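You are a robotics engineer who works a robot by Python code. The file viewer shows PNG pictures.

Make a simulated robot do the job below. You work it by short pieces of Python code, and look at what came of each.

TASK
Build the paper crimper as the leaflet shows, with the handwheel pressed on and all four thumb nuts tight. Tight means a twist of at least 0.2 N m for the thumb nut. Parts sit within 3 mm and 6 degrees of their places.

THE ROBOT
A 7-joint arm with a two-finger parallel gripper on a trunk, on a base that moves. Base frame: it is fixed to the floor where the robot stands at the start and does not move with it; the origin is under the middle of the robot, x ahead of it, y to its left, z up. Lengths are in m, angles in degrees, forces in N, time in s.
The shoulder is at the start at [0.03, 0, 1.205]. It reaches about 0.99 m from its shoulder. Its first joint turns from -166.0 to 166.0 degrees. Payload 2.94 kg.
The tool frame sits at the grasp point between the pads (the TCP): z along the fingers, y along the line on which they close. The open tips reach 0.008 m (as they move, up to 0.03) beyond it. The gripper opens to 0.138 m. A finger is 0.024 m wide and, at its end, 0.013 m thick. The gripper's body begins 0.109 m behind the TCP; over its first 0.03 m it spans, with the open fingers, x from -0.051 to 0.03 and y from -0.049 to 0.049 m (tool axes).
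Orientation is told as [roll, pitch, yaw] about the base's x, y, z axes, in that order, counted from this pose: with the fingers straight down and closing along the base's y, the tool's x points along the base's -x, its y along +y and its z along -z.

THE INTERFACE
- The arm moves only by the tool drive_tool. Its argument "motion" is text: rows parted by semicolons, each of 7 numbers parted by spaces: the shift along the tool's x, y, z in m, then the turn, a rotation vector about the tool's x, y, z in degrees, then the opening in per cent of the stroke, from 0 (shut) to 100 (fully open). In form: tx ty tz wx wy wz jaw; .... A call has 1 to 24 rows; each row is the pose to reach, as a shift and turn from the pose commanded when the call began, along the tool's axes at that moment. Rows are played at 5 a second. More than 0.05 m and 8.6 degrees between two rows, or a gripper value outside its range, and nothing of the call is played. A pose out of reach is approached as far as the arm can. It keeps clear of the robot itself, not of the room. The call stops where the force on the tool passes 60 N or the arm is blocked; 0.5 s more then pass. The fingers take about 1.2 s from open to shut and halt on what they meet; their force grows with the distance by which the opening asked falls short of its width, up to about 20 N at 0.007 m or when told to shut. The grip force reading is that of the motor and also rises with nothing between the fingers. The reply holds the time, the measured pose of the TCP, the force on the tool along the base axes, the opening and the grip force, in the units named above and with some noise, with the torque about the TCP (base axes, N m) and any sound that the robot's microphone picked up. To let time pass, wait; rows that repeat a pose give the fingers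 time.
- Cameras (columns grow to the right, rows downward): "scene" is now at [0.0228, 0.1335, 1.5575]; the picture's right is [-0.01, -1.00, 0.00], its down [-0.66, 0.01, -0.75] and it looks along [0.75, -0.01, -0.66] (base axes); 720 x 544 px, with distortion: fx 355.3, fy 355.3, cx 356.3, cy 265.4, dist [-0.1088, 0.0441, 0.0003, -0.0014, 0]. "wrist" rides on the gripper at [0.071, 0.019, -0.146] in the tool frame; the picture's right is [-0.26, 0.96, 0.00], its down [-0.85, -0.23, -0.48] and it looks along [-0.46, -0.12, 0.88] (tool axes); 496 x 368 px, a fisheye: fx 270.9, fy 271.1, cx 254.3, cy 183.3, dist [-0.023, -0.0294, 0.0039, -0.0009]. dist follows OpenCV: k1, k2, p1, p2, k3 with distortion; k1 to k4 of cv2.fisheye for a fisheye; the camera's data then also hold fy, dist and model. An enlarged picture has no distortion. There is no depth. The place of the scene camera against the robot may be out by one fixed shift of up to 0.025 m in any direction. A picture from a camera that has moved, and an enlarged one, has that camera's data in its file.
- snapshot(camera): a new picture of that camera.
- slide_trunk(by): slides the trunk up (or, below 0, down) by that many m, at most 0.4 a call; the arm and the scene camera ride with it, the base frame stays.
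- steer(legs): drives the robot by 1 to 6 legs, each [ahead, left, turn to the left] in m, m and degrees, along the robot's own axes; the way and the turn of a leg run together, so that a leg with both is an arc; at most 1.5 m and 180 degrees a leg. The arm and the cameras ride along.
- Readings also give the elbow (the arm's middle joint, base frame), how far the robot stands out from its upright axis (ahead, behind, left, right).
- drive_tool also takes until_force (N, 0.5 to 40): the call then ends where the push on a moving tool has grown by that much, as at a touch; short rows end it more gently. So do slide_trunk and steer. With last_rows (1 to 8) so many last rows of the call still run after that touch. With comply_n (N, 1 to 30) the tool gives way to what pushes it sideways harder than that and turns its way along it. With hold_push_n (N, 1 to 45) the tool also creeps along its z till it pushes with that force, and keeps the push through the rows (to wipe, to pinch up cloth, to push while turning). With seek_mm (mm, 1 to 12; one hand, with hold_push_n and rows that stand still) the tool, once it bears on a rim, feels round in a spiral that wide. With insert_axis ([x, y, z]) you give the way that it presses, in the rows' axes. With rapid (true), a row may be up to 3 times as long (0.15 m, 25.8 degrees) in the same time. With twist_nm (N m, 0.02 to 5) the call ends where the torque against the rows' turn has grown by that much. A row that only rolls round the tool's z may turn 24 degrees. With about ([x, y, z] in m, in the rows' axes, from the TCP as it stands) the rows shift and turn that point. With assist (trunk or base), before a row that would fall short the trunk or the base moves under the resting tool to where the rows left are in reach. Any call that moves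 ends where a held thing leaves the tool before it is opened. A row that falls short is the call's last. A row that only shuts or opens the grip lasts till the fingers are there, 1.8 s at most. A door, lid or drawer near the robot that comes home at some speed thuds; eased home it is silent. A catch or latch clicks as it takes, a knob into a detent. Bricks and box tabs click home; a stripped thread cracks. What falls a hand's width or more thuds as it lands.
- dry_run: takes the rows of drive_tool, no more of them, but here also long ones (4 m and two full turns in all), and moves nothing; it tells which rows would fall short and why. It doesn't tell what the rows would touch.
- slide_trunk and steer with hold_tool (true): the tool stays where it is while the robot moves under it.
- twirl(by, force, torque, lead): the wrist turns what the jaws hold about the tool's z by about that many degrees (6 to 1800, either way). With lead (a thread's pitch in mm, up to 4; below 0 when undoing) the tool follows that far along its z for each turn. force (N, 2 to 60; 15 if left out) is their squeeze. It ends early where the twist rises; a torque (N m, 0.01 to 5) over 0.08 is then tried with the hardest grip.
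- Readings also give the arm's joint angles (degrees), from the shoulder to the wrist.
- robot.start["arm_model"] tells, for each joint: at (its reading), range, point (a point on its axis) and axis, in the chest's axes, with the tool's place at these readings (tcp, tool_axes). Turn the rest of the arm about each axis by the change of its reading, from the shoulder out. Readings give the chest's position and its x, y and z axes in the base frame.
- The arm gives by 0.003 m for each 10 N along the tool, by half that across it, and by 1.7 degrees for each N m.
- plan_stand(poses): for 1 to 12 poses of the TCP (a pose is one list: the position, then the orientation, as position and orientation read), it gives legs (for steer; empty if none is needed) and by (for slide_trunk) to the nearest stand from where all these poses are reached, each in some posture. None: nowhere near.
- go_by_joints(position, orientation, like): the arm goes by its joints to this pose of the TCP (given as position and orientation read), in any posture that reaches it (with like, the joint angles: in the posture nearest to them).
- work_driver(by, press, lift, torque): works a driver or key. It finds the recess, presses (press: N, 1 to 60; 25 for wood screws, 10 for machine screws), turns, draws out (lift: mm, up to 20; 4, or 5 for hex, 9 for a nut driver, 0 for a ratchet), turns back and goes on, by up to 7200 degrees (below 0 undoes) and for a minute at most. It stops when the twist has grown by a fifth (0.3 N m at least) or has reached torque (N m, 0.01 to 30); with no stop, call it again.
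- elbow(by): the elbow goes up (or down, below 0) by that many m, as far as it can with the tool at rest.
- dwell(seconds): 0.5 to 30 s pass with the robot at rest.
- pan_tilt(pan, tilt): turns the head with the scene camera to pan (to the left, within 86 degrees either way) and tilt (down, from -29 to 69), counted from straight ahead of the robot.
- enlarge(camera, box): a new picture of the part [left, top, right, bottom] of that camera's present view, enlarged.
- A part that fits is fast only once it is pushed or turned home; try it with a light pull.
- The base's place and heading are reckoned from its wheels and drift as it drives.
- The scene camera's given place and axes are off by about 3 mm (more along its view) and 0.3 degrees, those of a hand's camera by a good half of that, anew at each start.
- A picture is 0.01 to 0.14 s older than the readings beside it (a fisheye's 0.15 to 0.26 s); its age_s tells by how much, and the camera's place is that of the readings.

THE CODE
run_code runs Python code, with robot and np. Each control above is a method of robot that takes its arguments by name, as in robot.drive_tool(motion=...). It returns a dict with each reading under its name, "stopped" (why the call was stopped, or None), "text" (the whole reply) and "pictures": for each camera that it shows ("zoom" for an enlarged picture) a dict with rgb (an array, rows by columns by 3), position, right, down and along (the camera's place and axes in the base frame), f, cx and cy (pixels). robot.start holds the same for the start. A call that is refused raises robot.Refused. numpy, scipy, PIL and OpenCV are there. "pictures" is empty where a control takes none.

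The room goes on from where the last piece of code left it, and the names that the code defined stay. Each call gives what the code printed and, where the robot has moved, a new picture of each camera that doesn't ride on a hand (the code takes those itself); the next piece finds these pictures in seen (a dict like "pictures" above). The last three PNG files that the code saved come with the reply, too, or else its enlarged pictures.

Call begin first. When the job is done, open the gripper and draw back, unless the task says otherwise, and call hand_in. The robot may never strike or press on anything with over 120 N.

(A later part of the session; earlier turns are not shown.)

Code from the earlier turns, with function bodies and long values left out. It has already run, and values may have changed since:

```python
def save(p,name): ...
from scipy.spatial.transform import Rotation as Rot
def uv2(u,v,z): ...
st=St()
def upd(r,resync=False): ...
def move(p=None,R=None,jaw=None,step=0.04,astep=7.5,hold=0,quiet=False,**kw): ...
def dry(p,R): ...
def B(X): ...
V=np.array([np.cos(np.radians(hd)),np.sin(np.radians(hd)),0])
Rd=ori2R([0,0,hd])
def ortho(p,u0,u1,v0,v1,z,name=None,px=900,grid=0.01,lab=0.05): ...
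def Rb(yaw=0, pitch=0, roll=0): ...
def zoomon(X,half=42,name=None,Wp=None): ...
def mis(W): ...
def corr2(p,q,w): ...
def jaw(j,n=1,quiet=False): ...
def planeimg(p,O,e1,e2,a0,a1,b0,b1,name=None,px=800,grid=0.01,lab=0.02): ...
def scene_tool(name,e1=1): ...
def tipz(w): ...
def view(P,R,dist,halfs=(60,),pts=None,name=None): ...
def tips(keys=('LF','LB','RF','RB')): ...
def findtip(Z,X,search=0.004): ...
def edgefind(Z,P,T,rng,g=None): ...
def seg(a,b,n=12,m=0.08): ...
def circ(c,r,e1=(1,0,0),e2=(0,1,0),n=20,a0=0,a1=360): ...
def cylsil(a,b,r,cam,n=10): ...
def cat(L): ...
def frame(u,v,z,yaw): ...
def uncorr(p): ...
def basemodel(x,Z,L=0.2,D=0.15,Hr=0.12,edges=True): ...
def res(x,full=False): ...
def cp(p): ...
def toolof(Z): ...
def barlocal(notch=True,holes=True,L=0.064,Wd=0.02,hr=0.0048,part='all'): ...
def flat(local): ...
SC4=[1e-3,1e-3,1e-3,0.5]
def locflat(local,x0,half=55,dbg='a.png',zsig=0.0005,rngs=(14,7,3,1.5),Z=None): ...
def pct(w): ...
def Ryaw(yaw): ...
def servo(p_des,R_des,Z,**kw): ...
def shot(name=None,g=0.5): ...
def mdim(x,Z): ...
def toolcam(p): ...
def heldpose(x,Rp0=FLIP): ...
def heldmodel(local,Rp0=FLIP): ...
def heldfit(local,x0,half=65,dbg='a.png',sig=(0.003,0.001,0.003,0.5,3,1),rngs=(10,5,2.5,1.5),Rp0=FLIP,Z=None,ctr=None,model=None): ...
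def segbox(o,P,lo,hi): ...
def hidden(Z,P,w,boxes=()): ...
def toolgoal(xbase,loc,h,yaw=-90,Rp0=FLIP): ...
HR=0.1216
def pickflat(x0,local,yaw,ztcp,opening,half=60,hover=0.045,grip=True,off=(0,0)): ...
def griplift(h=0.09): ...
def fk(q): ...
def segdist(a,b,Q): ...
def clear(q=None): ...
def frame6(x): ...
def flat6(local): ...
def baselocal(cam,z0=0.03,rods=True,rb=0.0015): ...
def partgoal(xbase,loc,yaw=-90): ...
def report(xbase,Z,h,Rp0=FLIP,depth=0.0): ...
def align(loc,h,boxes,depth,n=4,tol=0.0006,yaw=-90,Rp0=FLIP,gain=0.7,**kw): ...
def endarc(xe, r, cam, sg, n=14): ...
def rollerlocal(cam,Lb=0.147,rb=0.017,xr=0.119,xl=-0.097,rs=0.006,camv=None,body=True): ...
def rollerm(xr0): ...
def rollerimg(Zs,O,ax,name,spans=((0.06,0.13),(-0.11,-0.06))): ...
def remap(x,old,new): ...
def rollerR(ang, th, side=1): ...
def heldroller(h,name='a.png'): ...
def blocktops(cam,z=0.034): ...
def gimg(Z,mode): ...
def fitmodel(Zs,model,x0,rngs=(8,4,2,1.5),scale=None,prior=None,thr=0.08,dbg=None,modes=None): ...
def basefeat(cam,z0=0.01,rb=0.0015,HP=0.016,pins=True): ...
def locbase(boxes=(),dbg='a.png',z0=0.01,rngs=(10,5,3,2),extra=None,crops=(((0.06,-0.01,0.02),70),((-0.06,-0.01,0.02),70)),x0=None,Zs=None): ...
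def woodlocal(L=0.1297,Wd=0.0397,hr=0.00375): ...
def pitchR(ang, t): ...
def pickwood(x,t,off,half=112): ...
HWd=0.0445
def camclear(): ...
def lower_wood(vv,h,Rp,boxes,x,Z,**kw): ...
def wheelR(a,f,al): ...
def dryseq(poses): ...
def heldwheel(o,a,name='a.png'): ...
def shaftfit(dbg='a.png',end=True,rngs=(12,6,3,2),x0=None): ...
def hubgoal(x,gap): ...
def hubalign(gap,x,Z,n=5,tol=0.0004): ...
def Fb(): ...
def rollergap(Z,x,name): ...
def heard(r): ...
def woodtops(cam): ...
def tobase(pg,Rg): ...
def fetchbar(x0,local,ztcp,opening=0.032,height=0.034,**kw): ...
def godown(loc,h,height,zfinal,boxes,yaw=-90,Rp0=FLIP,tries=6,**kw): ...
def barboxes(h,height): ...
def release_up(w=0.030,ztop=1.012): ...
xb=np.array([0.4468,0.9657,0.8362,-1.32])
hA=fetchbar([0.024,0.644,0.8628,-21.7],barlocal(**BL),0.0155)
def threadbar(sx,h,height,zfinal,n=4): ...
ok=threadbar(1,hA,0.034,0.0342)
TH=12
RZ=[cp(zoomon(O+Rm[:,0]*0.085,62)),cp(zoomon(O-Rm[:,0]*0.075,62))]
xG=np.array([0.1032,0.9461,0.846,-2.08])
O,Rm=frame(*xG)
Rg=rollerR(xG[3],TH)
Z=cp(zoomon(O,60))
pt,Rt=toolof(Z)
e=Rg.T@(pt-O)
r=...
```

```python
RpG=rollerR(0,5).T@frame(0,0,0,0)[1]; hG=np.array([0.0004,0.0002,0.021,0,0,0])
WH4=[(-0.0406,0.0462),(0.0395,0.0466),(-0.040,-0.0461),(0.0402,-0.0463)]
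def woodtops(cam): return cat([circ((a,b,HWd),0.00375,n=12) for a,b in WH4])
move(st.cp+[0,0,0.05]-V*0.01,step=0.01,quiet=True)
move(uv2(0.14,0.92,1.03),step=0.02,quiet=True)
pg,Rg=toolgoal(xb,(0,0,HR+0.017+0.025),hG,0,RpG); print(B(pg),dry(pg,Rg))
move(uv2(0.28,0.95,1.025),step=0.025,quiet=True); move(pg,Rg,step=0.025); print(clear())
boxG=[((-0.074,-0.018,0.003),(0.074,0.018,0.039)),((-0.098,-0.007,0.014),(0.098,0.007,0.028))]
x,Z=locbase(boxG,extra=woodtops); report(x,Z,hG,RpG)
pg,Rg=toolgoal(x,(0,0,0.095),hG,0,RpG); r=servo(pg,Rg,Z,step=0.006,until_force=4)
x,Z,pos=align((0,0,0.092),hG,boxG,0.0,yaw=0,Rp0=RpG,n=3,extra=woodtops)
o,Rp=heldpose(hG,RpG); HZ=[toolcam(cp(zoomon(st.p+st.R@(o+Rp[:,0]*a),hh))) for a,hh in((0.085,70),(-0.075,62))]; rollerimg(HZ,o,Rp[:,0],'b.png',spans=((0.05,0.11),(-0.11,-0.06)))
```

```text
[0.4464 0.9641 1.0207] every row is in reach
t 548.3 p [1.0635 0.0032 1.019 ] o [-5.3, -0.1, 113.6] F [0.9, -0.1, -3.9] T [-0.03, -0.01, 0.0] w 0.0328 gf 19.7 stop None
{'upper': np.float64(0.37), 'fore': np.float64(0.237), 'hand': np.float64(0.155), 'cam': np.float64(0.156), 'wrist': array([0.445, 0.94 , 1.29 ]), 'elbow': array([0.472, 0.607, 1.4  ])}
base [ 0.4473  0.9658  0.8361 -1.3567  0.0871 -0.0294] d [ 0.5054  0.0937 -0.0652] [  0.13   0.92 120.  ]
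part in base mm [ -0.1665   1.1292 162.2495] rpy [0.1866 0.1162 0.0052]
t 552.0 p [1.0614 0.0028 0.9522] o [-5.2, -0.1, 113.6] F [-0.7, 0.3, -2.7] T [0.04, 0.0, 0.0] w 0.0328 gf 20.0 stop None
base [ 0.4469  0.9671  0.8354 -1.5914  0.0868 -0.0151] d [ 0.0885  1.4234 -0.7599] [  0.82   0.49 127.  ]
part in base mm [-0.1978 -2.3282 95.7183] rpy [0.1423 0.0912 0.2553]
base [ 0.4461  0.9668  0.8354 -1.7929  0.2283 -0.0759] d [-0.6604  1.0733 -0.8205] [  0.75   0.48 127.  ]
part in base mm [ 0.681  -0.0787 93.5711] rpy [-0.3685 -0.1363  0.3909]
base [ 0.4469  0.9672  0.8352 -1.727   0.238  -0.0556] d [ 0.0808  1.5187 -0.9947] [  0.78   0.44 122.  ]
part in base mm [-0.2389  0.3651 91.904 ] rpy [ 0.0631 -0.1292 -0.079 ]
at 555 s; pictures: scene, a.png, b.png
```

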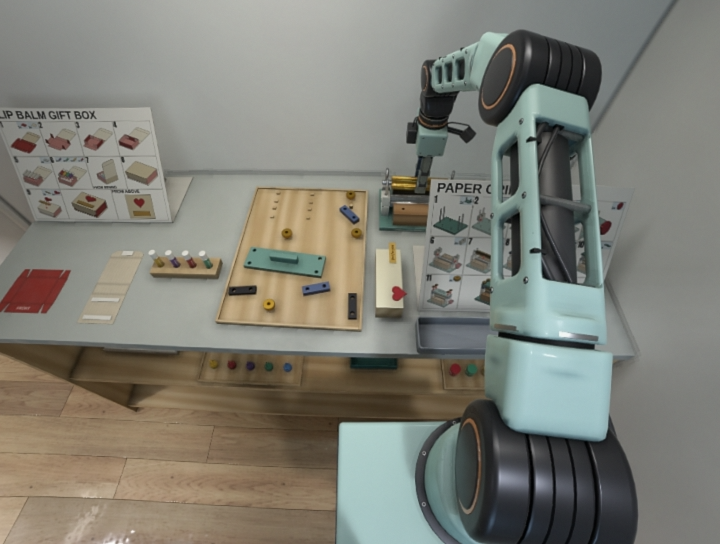

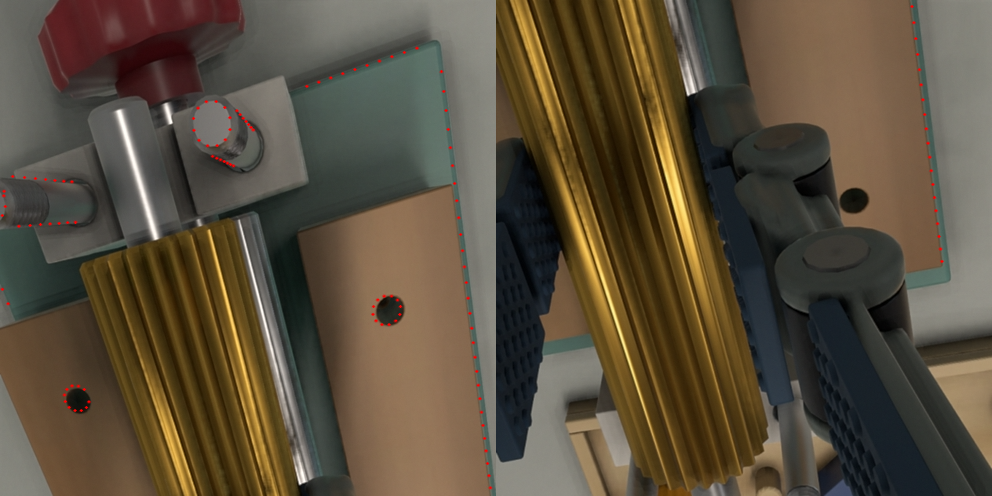

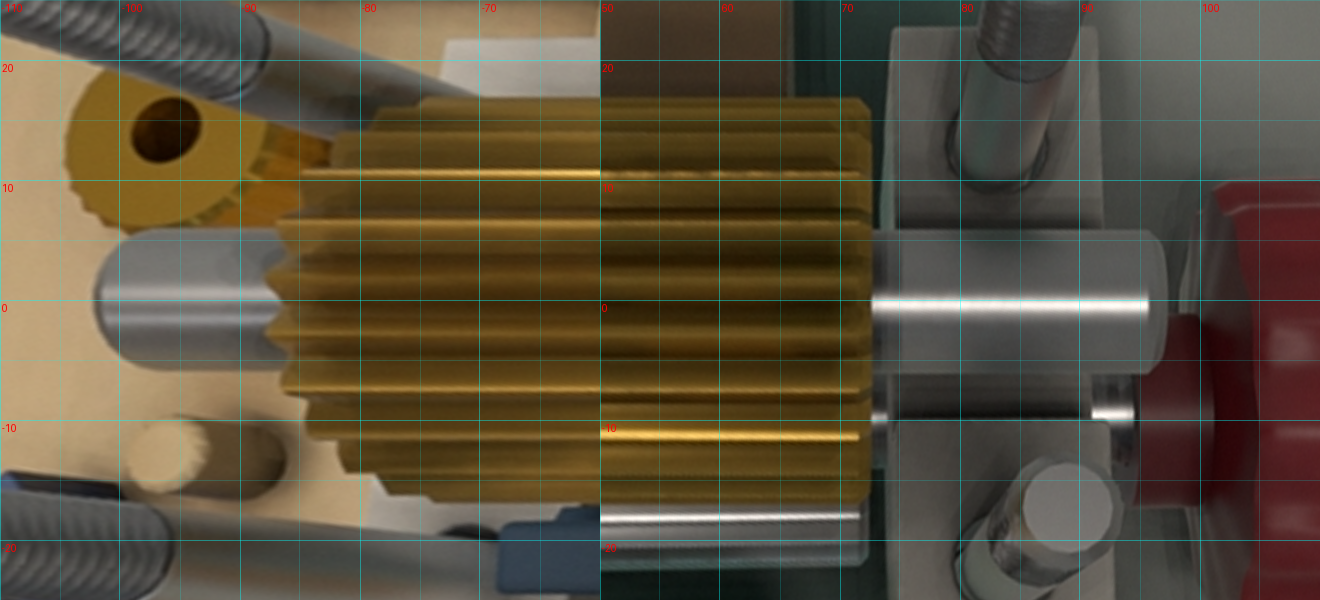

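```python
r=move(st.cp+[0,0,-0.016],step=0.002,until_force=3)
x,Z=locbase(boxG); pos,Rw=report(x,Z,hG,RpG); print(Fb())
if not r['stopped']:
    r=move(st.cp+[0,0,-(pos[2]-0.062)-0.004],step=0.001,until_force=4)
    x,Z=locbase(boxG); pos,Rw=report(x,Z,hG,RpG); print(Fb(),clear(),B(st.p))
```

```text
t 557.0 p [1.0639 0.0029 0.9334] o [-5.3, 0.0, 113.2] F [0.4, 0.7, -4.0] T [-0.01, 0.04, 0.02] w 0.0328 gf 20.0 stop None
base [ 0.4467  0.9657  0.8358 -1.3317  0.0468 -0.0056] d [-0.0654  0.0462 -0.3719] [ 0.21  0.89 55.  ]
part in base mm [ 0.5634  1.4392 76.4731] rpy [ 0.2146 -0.1262 -0.4942]
[ 0.38  0.31 -3.77]
!! stopped in row 16: the force on the tool changed by as much as was asked; the commanded pose now lies on the row's line, as far along as the tool got []
t 561.3 p [1.0623 0.0046 0.9196] o [-5.2, -0.1, 113.4] F [-0.2, -0.4, -2.6] T [0.09, 0.07, 0.08] w 0.0328 gf 19.5 stop stopped in row 16: the force on the tool changed by as much as was asked; the commanded pose now lies on the row's line, as far along as the tool got
base [ 0.446   0.9653  0.8357 -1.3502  0.0075 -0.0731] d [-0.8307 -0.3648 -0.4575] [ 0.18  0.86 49.  ]
part in base mm [ 0.0329  0.8838 62.7188] rpy [ 0.1526  0.0957 -0.3005]
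[ 0.2  -1.06 -1.94] {'upper': np.float64(0.317), 'fore': np.float64(0.156), 'hand': np.float64(0.146), 'cam': np.float64(0.127), 'wrist': array([0.444, 0.94 , 1.19 ]), 'elbow': array([0.473, 0.629, 1.352])} [0.4448 0.9648 0.9196]
at 562 s; pictures: scene, a.png
```

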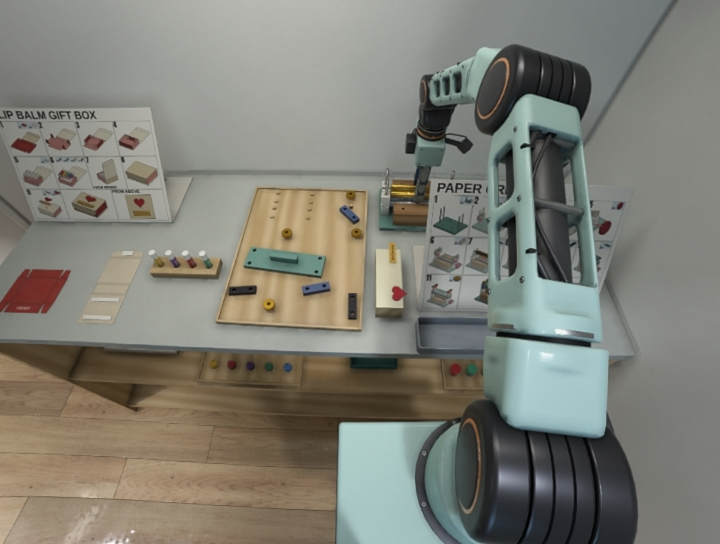

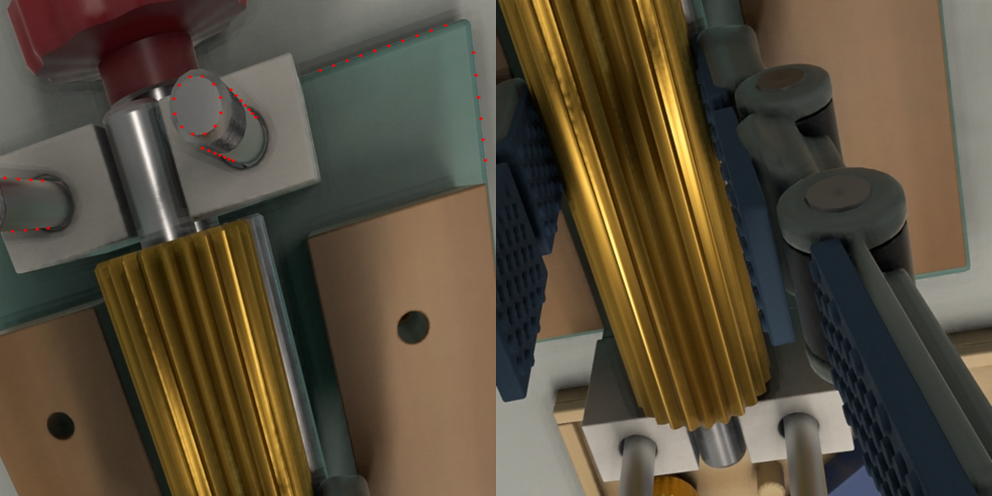

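```python
r=jaw(pct(0.044))
r=move(st.cp-st.cR[:,2]*0.04,step=0.008,until_force=5)
r=move(st.cp+[0,0,0.07],step=0.02)
move(uv2(0.45,0.96,1.03),Rd,jaw=100,quiet=True)
st.obst+= [((-0.075,-0.018,0.01),(0.075,0.018,0.080))]
x,Z=locbase(); O,Rm=frame6(x)
Z=cp(zoomon(O+[0,0,0.06],125)); planeimg(Z,O+Rm@[0,0,0.0619],Rm[:,0],Rm[:,1],-0.11,0.13,-0.04,0.04,'c.png',px=1400,grid=0.005,lab=0.02)
def locflat(local,x0,half=55,dbg='a.png',zsig=0.0005,rngs=(14,7,3,1.5),Z=None):
    x0=np.array(x0,float)
    if Z is None: shot(); Z=cp(zoomon(uv2(*x0[:3]),half))
    best=None
    for d in [(0,0),(0.003,0),(-0.003,0),(0,0.003),(0,-0.003),(0.003,0.003),(-0.003,-0.003),(0.003,-0.003),(-0.003,0.003)]:
        x,*q=fitmodel([Z],flat(local),x0+[d[0],d[1],0,0],rngs=rngs,scale=SC4,prior=lambda y:[(y[2]-x0[2])/zsig])
        sc=q[1]*q[2]
        if best is None or sc>best[0]: best=(sc,x,q)
        if sc>0.62*len(local[0]): break
    x,*q=fitmodel([Z],flat(local),best[1],rngs=(2,1.5),scale=SC4,dbg=dbg,prior=lambda y:[(y[2]-x0[2])/zsig])
    print('fit',x,np.round(q,2),len(local[0])); st.q=q[1]*q[2]/len(local[0]); return x,Z
BLUE=barlocal(notch=False,L=0.0637,Wd=0.0197,hr=0.0048)
hL=fetchbar([0.194,0.700,0.843,12.9-180*0],BLUE,0.0205)
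```

```text
t 562.3 p [1.0626 0.0048 0.9197] o [-5.2, -0.1, 113.4] F [0.2, 0.1, -0.2] T [0.02, 0.0, 0.01] w 0.0444 gf 0.1 stop None
t 564.4 p [1.0601 0.0014 0.9609] o [-5.2, -0.1, 113.4] F [0.2, -0.2, 0.4] T [-0.02, -0.02, -0.01] w 0.0444 gf 0.0 stop None
t 565.7 p [1.0604 0.0025 1.0294] o [-5.2, -0.1, 113.4] F [0.1, -0.1, -0.2] T [0.02, -0.03, 0.0] w 0.0444 gf 0.1 stop None
base [ 0.4469  0.966   0.8355 -1.2693 -0.0252 -0.0371] d [ 0.0586  0.2782 -0.678 ] [  0.26   0.87 126.  ]
fit [ 0.1937  0.7004  0.8429 13.1035] [ 0.49  0.74 88.  ] 88
fit [ 0.1932  0.7004  0.8429 13.0073] [ 0.44  0.83 88.  ] 88
fit [ 0.1936  0.7     0.843  13.068 ] [ 0.51  0.74 88.  ] 88
t 578.3 p [0.716  0.1202 0.8645] o [0.0, -0.3, 128.1] F [-0.1, 1.0, -0.4] T [0.07, -0.01, 0.01] w 0.0321 gf 0.0 stop None
fit [ 0.1931  0.6994  0.8432 12.9003] [ 0.47  0.59 88.  ] 88
tcp in part mm [ 0.5562 -0.0855 20.7522] [-0.0149 -0.1908  0.3406]
t 579.9 p [0.716  0.1202 0.8644] o [0.0, -0.3, 128.1] F [0.3, -1.0, 0.1] T [0.01, -0.01, -0.01] w 0.0203 gf 19.7 stop None
t 582.6 p [0.7175 0.1207 0.9741] o [0.0, -0.2, 128.3] F [-0.1, 0.0, -1.5] T [0.05, 0.0, -0.02] w 0.0203 gf 19.7 stop None
held [ 0.4355  0.274  19.1113] [0.0201 0.1511 0.1915] [ 0.35  0.72 81.  ]
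at 583 s; pictures: scene, c.png, a.png, b.png
```

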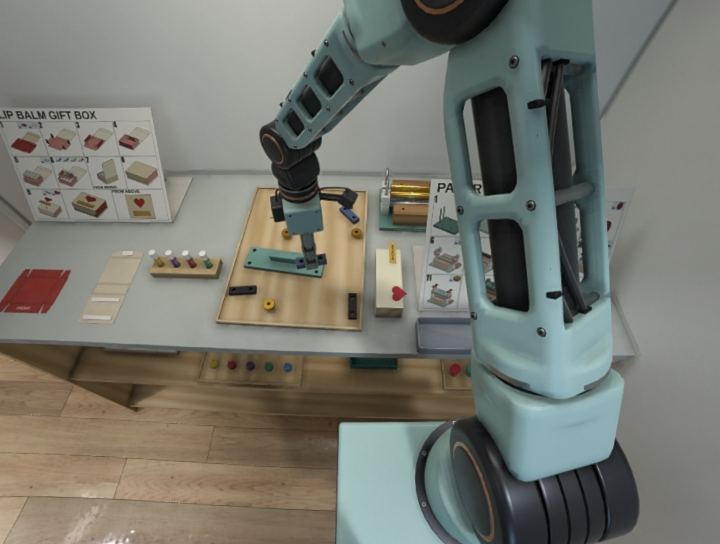

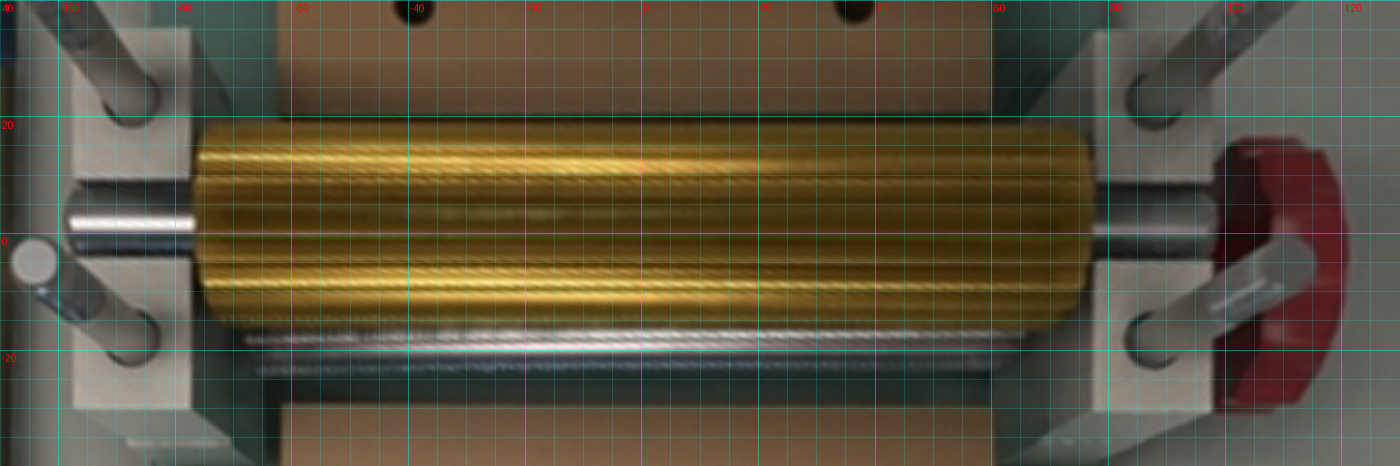

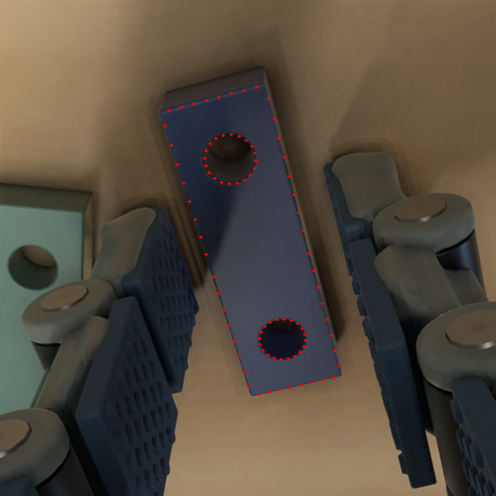

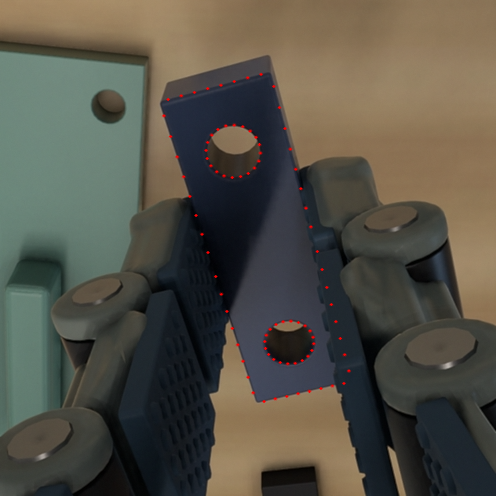

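```python
def threadcap(sx,h,height,zstop,n=4):
    boxes=barboxes(h,height)
    pg,Rg=toolgoal(xb,(sx*0.085,0,HR+height+0.012),h); tobase(pg,Rg)
    x,Z,pos=align((sx*0.085,0,HR+height+0.004),h,boxes,height,n=n,z0=0.07)
    r=move(st.cp+[0,0,-(pos[2]-HR+0.006)],step=0.0015,until_force=3)
    x,Z=locbase(boxes,z0=0.07); pos,Rw=report(x,Z,h,depth=height); print(Fb())
    if r['stopped']: return False
    for i in range(4):
        e=np.array([sx*0.085-pos[0],-pos[1],0]); d=frame(*xb)[1]@e*0.7
        if np.linalg.norm(e)>0.0005: move(st.cp+d,step=0.001,hold=1,quiet=True)
        r=move(st.cp+[0,0,-(pos[2]-zstop)],step=0.002,until_force=3)
        x,Z=locbase(boxes,z0=0.07); pos,Rw=report(x,Z,h,depth=height); print(Fb())
        if pos[2]-zstop<0.0015: return True
    return False
zs=0.0805-(0.014-(0.029-hL[2]))+0.0005; print(zs)
ok=threadcap(-1,hL,0.014,zs); print(ok)
```

```text
0.07688866871003683
base [ 0.4471  0.965   0.8357 -1.3336 -0.0799 -0.0997] d [ 0.2911 -0.6617 -0.4646] [  0.18   0.95 159.  ]
part in base mm [-85.4544   0.0592 134.3734] rpy [  0.0224   0.1937 -89.8593]
base [ 0.447   0.9652  0.8353 -1.338  -0.0598 -0.1007] d [ 0.2408 -0.5443 -0.8525] [  0.19   0.9  159.  ]
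part in base mm [-85.3421   0.2102 126.7135] rpy [  0.0073   0.1427 -89.8515]
t 593.4 p [1.0309 0.0816 0.9823] o [0.1, -0.2, 24.0] F [0.1, 0.3, -0.3] T [-0.02, -0.03, 0.01] w 0.0203 gf 20.2 stop None
base [ 0.4473  0.9656  0.835  -1.2896 -0.022  -0.0716] d [ 0.5395 -0.1393 -1.1956] [  0.21   0.88 155.  ]
part in base mm [-85.5485   0.3483 114.7117] rpy [  0.0303   0.1208 -89.8567]
[0.06 0.14 0.15]
!! stopped in row 9: the force on the tool changed by as much as was asked; the commanded pose now lies on the row's line, as far along as the tool got []
t 596.8 p [1.0309 0.0801 0.9713] o [0.1, -0.2, 24.0] F [-0.4, -1.0, -0.1] T [-0.01, 0.01, -0.01] w 0.0203 gf 19.5 stop stopped in row 9: the force on the tool changed by as much as was asked; the commanded pose now lies on the row's line, as far along as the tool got
base [ 0.447   0.966   0.8362 -1.3172 -0.0531 -0.085 ] d [0.2432 0.2693 0.0254] [  0.26   0.88 166.  ]
part in base mm [-84.3219  -0.2711 101.9373] rpy [  0.0273   0.1781 -89.8085]
[ 0.02 -0.26  0.14]
t 600.7 p [1.0301 0.0818 0.9459] o [0.1, -0.2, 24.0] F [0.0, -0.3, -0.8] T [-0.06, 0.03, 0.0] w 0.0203 gf 20.0 stop None
base [ 0.4466  0.9652  0.8359 -1.3788 -0.0508  0.0009] d [-0.1834 -0.4644 -0.2665] [  0.21   0.9  155.  ]
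part in base mm [-85.4909   0.2316  76.7718] rpy [  0.0187   0.0617 -89.7978]
[-0.09 -0.05 -0.28]
True
at 601 s; pictures: scene, a.png
```

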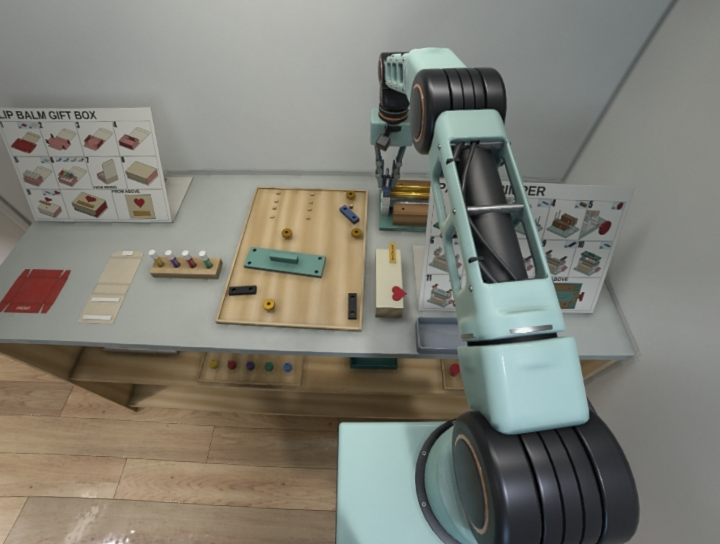

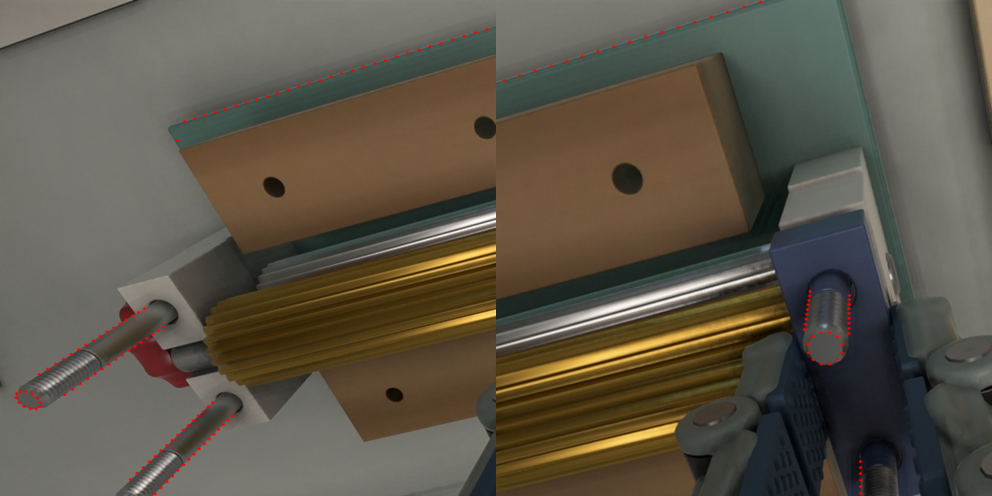

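```python
r=jaw(pct(0.028)); print(heard(r))
r=move(np.r_[st.cp[:2],1.012],step=0.012,until_force=5)
st.obst.append(((-0.097,-0.034,0),(-0.073,0.034,0.084)))
move(uv2(0.27,0.95,0.99),Rb(0,10),jaw=pct(0.08),quiet=True); shot(); Z=cp(zoomon(uv2(0.265,0.94,0.84),80))
ortho(Z,0.21,0.33,0.84,1.03,0.843,'a.png',px=1100,grid=0.005,lab=0.01)
xL2,Z=locflat(BLUE,[0.260,0.933,0.843,-51],Z=Z,dbg='b.png',zsig=0.0002)
```

```text
t 601.7 p [1.0301 0.0817 0.9461] o [0.1, -0.2, 24.0] F [-0.2, 0.9, 0.2] T [0.0, 0.02, 0.03] w 0.0279 gf 0.0 stop None
[]
t 604.8 p [1.0317 0.0812 1.0107] o [0.1, -0.3, 24.0] F [0.8, -0.2, 0.0] T [0.0, 0.01, -0.02] w 0.0279 gf 0.1 stop None
fit [  0.2641   0.9379   0.843  -50.7514] [ 0.29  0.78 88.  ] 88
at 607 s; pictures: scene, a.png, b.png
```

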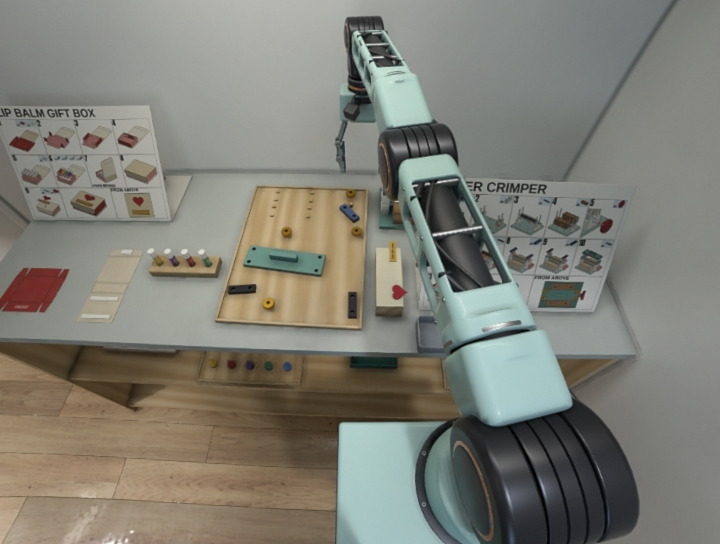

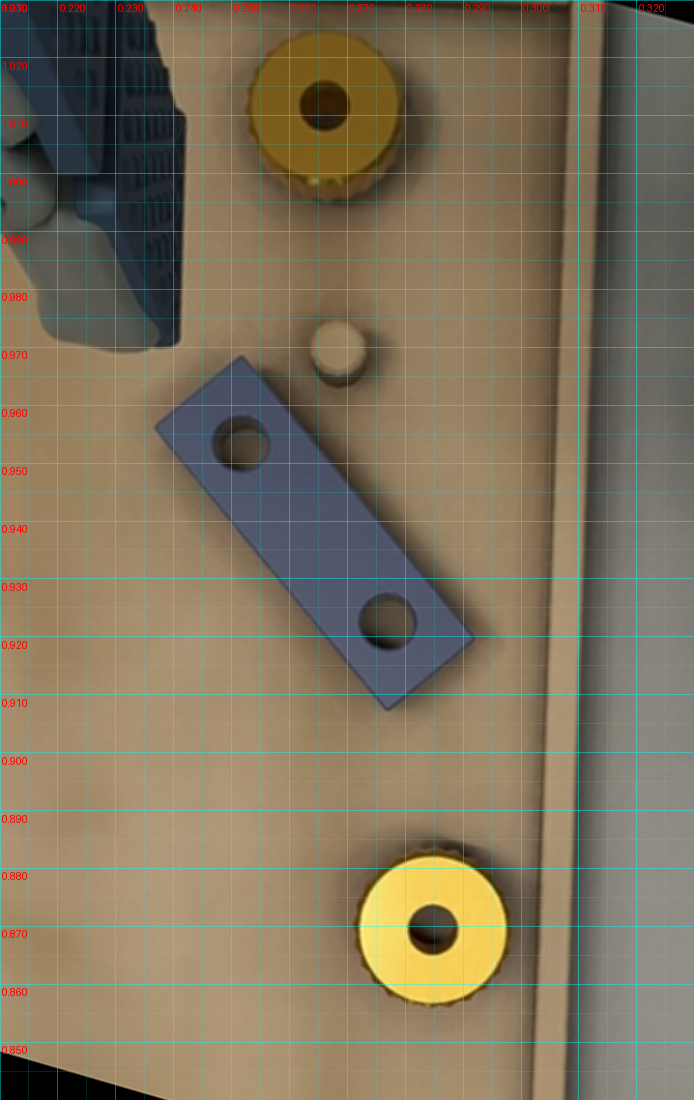

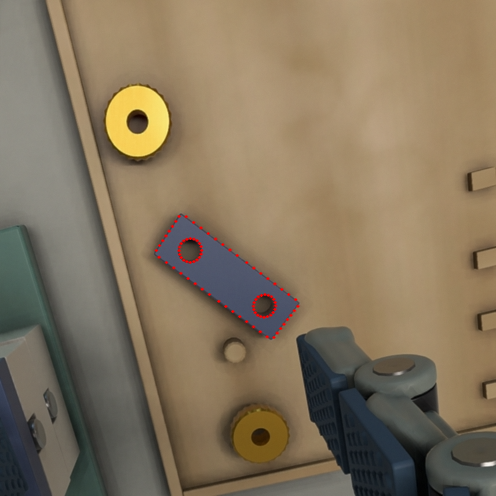

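```python
def fetchbar(x0,local,ztcp,opening=0.032,via=True,**kw):
    if via: move(uv2(0.30,0.90,1.03),Rd,jaw=pct(opening),quiet=True)
    x,Z,r=pickflat(x0,local,90,ztcp,opening,**kw)
    if r['stopped']: return None
    pt,Rt=toolof(Z); h=np.r_[Rt.T@(frame(*x)[0]-pt),0,0,0]; h[1]=0.0003; h[2]-=0.0007
    griplift(0.11)
    h,Z=heldfit(local,h,dbg='b.png',sig=(0.002,0.001,0.002,0.5,1.0,1),rngs=(8,4,2,1.5)); return h
hL2=fetchbar(xL2,BLUE,0.0215,opening=0.030,via=False,off=(0.002,0))
```

```text
fit [  0.2648   0.9386   0.843  -50.5042] [ 0.44  0.75 88.  ] 88
fit [  0.2635   0.9383   0.843  -50.5304] [ 0.33  0.67 88.  ] 88
t 611.9 p [0.9608 0.1544 0.8627] o [0.0, 0.1, 64.2] F [1.2, -0.2, -0.2] T [-0.01, -0.05, 0.01] w 0.03 gf 0.1 stop None
fit [  0.2647   0.9371   0.8429 -50.4615] [ 0.52  0.78 88.  ] 88
tcp in part mm [ 1.6785 -0.055  20.1258] [-0.0497  0.1094 -0.298 ]
t 613.2 p [0.9606 0.1544 0.8628] o [0.0, 0.1, 64.2] F [1.1, 0.9, 0.7] T [-0.01, 0.03, 0.0] w 0.0198 gf 20.1 stop None
t 615.9 p [0.9606 0.1544 0.9736] o [0.0, 0.1, 64.2] F [-0.6, 0.2, -0.2] T [0.01, 0.05, -0.04] w 0.0198 gf 19.9 stop None
held [-1.5197  0.3138 19.8341] [0.008  0.5419 0.1228] [ 0.34  0.66 80.  ]
at 616 s; pictures: scene, a.png, b.png
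```

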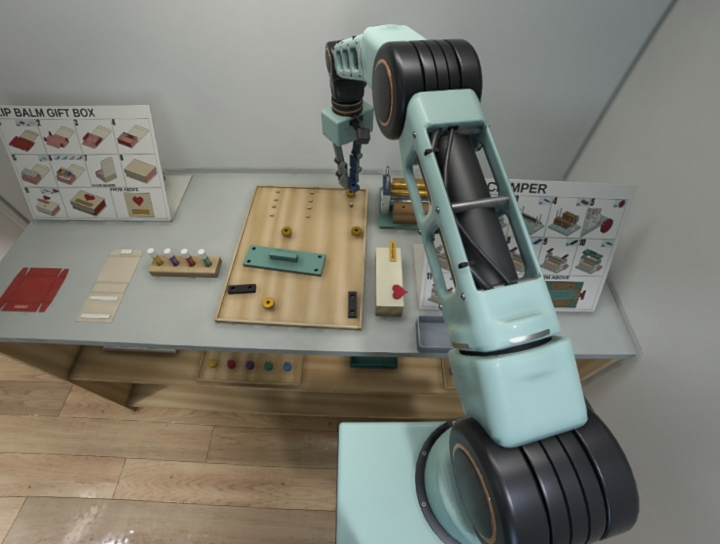

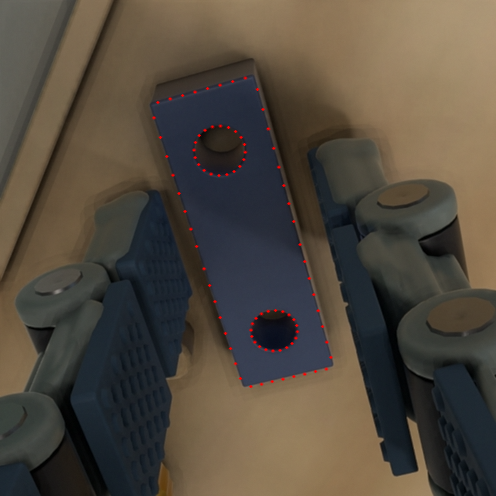

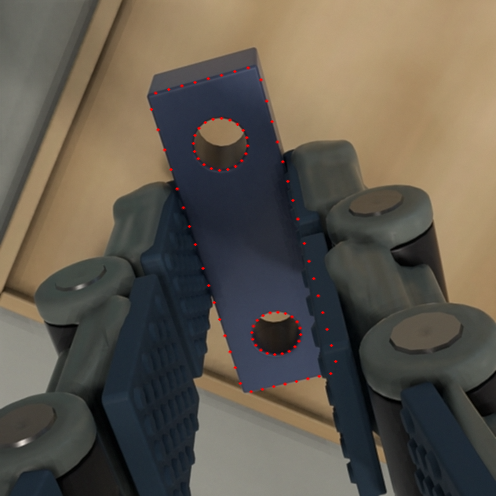

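```python
zs=0.0805-(0.014-(0.029-hL2[2]))+0.0005; print(zs)
ok=threadcap(1,hL2,0.014,zs); print(ok)
def sideview(sx,name,z1=0.125):
    x,Z=locbase(z0=0.09,dbg=None); O,Rm=frame6(x); Z=cp(zoomon(O+Rm@[sx*0.075,0,0.08],55))
    planeimg(Z,O+Rm@[sx*0.0752,0,0],Rm[:,1]*-sx,Rm[:,2],-0.04,0.04,0.045,z1,name,px=800,grid=0.005,lab=0.01)
if ok:
    r=jaw(pct(0.028)); print(heard(r))
    r=move(np.r_[st.cp[:2],1.005],step=0.012,until_force=5)
    st.obst.append(((0.073,-0.034,0),(0.097,0.034,0.084)))
    sideview(-1,'b.png'); save(st.W,'c.png')
```

```text
0.0761658576828225
base [ 0.447   0.9661  0.8367 -1.3315 -0.0259  0.0392] d [0.2019 0.3702 0.5043] [  0.38   0.8  100.  ]
part in base mm [ 84.2212   0.0676 134.3999] rpy [  0.0939   0.0785 -89.8071]
base [ 0.4456  0.9663  0.8362 -1.3291  0.0153  0.0337] d [-1.1939  0.6435  0.0228] [  0.23   0.8  146.  ]
part in base mm [ 85.614    0.1182 126.1724] rpy [  0.0449   0.1191 -89.8114]
base [ 0.4464  0.9658  0.8367 -1.2533 -0.0186  0.0496] d [-0.3902  0.0756  0.5439] [  0.34   0.7  100.  ]
part in base mm [ 84.399    0.2451 124.9836] rpy [  0.0972   0.1158 -90.2835]
base [ 0.4466  0.9655  0.8369 -1.2288 -0.0209  0.0466] d [-0.1957 -0.1703  0.707 ] [  0.39   0.74 100.  ]
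part in base mm [ 84.3006   0.404  124.9479] rpy [  0.0769   0.0918 -90.2418]
t 627.4 p [ 1.0973 -0.0751  0.9853] o [0.2, -0.8, 23.4] F [-0.2, 0.7, -0.5] T [0.01, 0.0, 0.0] w 0.0198 gf 20.4 stop None
base [ 0.4471  0.9655  0.8358 -1.1981  0.0257  0.0277] d [ 0.2856 -0.1936 -0.4242] [  0.23   0.8  142.  ]
part in base mm [ 84.4008   0.5607 115.8293] rpy [  0.0293   0.1079 -90.3065]
[-0.29 -0.36 -0.13]
t 632.8 p [ 1.0972 -0.0753  0.9454] o [0.2, -0.7, 23.4] F [0.2, -0.4, -0.8] T [0.0, 0.0, 0.01] w 0.0198 gf 20.0 stop None
base [ 0.4465  0.9661  0.8361 -1.2574 -0.0234 -0.0073] d [-0.3446  0.4323 -0.0588] [  0.31   0.75 127.  ]
part in base mm [85.0862 -0.3504 75.6547] rpy [  0.1306   0.1811 -90.2979]
[ 0.08 -0.06  0.07]
True
t 633.9 p [ 1.0973 -0.0754  0.9457] o [0.1, -0.7, 24.1] F [-0.8, -0.3, -0.1] T [0.0, -0.01, 0.03] w 0.0284 gf 0.0 stop None
[]
t 636.7 p [ 1.0973 -0.0734  1.0042] o [0.1, -0.7, 24.1] F [0.3, 1.5, -0.2] T [-0.04, 0.0, -0.01] w 0.0282 gf 0.0 stop None
base [ 0.4462  0.9659  0.8352 -1.2594 -0.0034 -0.0146] d [-0.5538  0.2133 -1.0273] [  0.22   0.88 247.  ]
at 637 s; pictures: scene, a.png, b.png, c.png
```

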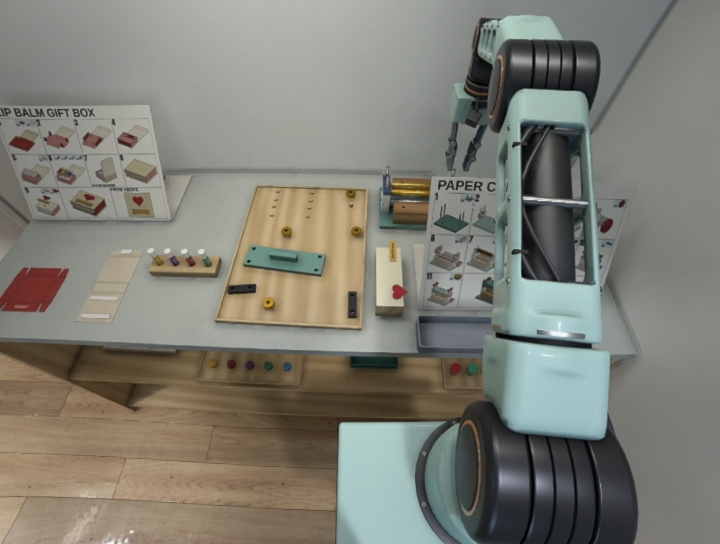

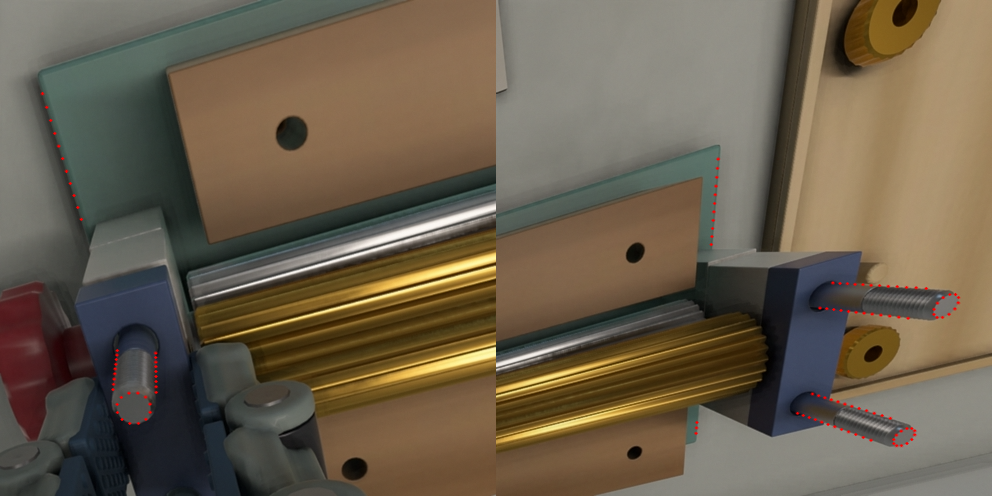

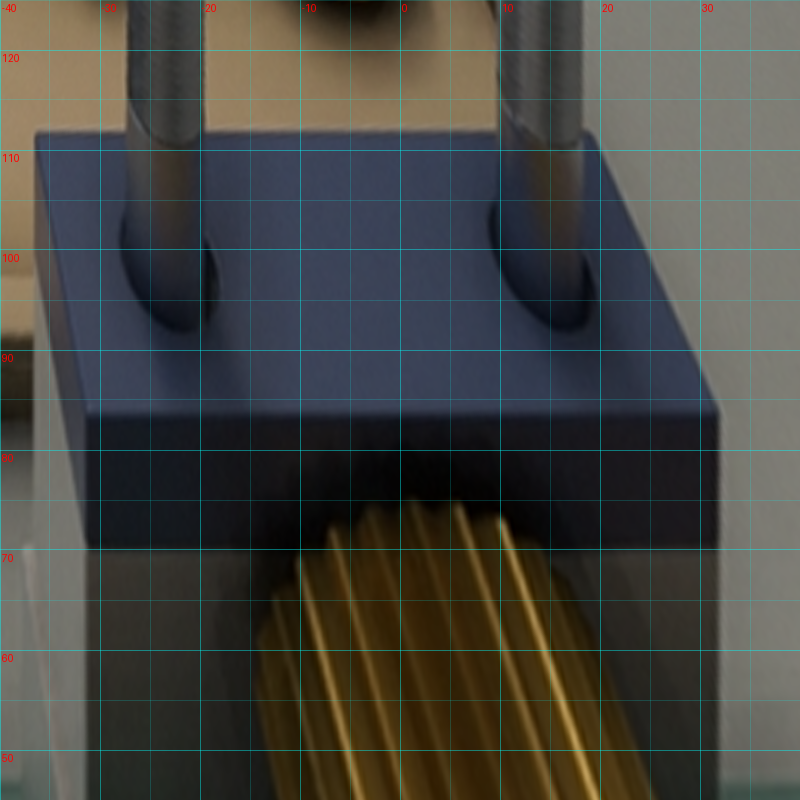

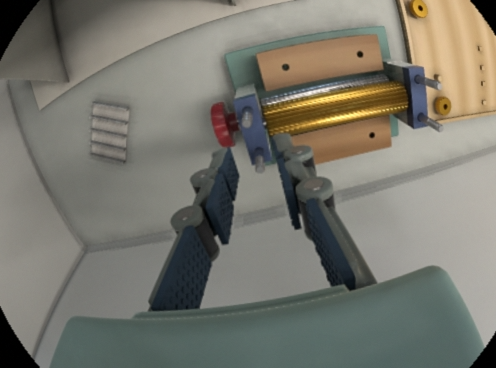

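```python
move(st.cp+[0,0,0.03],quiet=True); move(uv2(0.36,0.945,1.04),Rd,jaw=pct(0.034),quiet=True); move(uv2(0.25,0.85,1.03),Rb(30),quiet=True)
move(uv2(0.05,0.70,0.97),Rb(94),quiet=True); move(uv2(0.03,0.692,0.90),Rb(94),step=0.02); shot()
Z=cp(zoomon(uv2(0.022,0.692,0.837),55)); save(Z,'b.png')
ortho(Z,-0.03,0.07,0.66,0.725,0.837,'a.png',px=1000,grid=0.005,lab=0.01);
```

```text
t 644.1 p [0.6404 0.2654 0.8993] o [0.1, 0.2, 119.0] F [-0.2, 0.5, 0.2] T [0.03, -0.01, -0.02] w 0.0339 gf 0.0 stop None
at 645 s; pictures: scene, b.png, a.png
```

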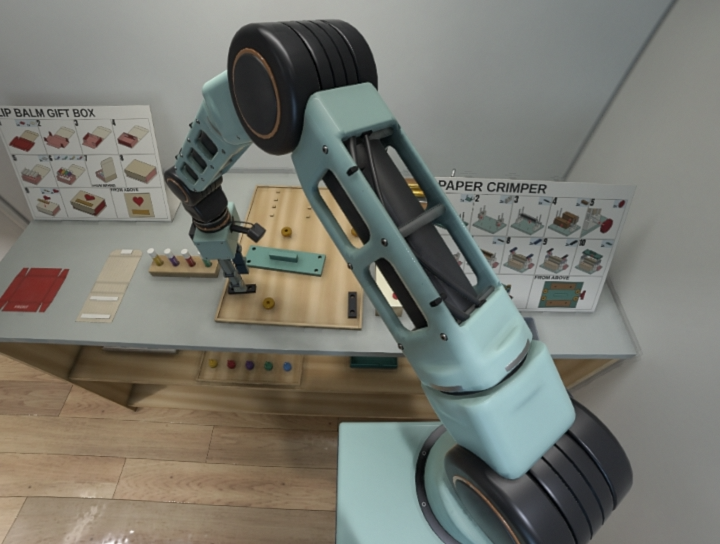

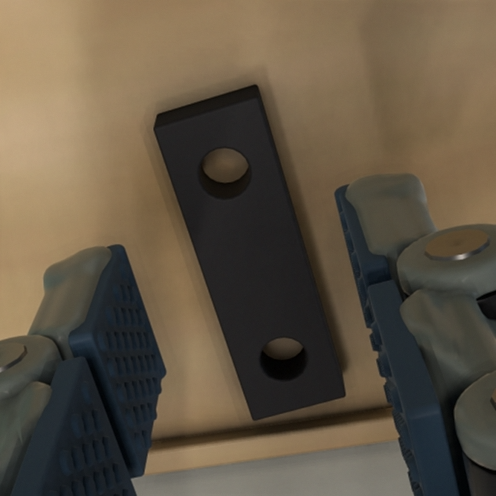

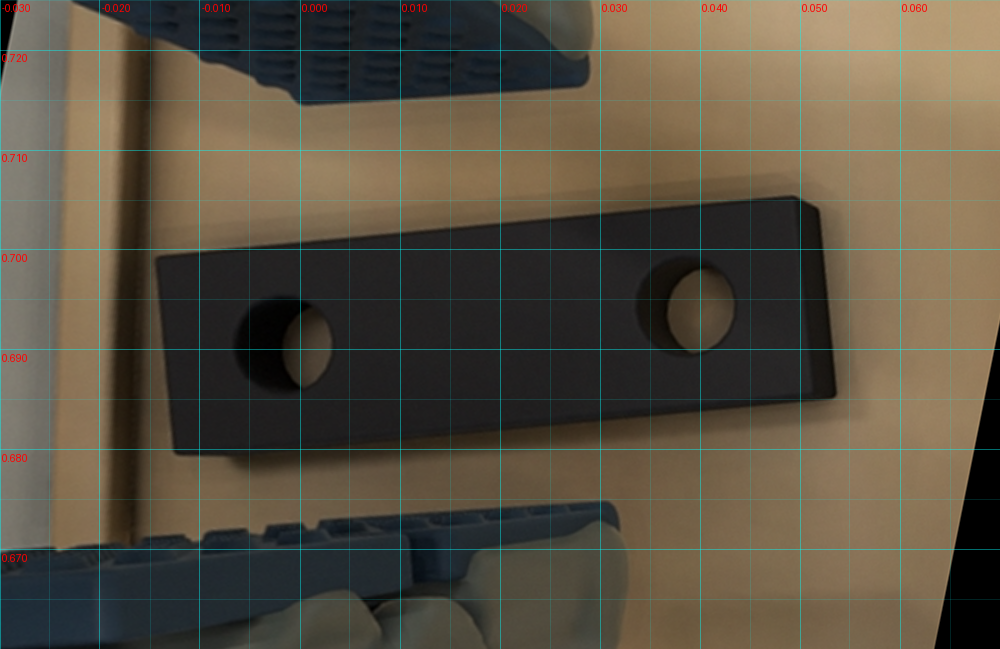

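```python
def blacklocal():
    L=0.0637;Wd=0.0197;Ls=[]
    for y in(Wd/2,-Wd/2): Ls.append(seg((-L/2,y,0),(L/2,y,0),16,0.04))
    Ls.append(seg((-L/2,-Wd/2,0),(-L/2,Wd/2,0),10)); Ls.append(seg((L/2,-Wd/2,-0.01),(L/2,Wd/2,-0.01),8))
    for s in(1,-1): Ls.append(circ((0.02*s,0,0),0.0049,n=20))
    return cat(Ls)
BLACK=blacklocal()
hK=fetchbar([0.0192,0.6923,0.839,5.3],BLACK,0.0222,opening=0.032,via=False)
```

```text
fit [0.0195 0.6921 0.8389 5.5725] [ 0.28  0.72 90.  ] 90
fit [0.0201 0.6919 0.8389 5.6536] [ 0.51  0.61 90.  ] 90
fit [0.0205 0.692  0.8389 5.5354] [ 0.24  0.72 90.  ] 90
t 650.2 p [0.6363 0.276  0.8603] o [0.1, -0.1, 120.6] F [-0.5, 0.0, 0.0] T [0.04, 0.0, 0.03] w 0.0316 gf 0.1 stop None
fit [0.0193 0.6926 0.8389 5.5123] [ 0.26  0.78 90.  ] 90
tcp in part mm [-0.1331  0.2782 21.4057] [-0.032  -0.0114  0.0356]
t 651.8 p [0.6364 0.2759 0.8605] o [0.1, -0.1, 120.6] F [0.8, -1.0, 0.6] T [-0.01, 0.02, 0.01] w 0.0201 gf 19.8 stop None
t 654.4 p [0.6365 0.2753 0.9708] o [0.1, -0.1, 120.6] F [-0.3, -0.2, -0.2] T [-0.01, 0.05, -0.01] w 0.0201 gf 19.7 stop None
held [ 0.0585  0.223  21.2385] [0.0305 0.2313 0.1654] [ 0.21  0.7  83.  ]
at 655 s; pictures: scene, a.png, b.png
```

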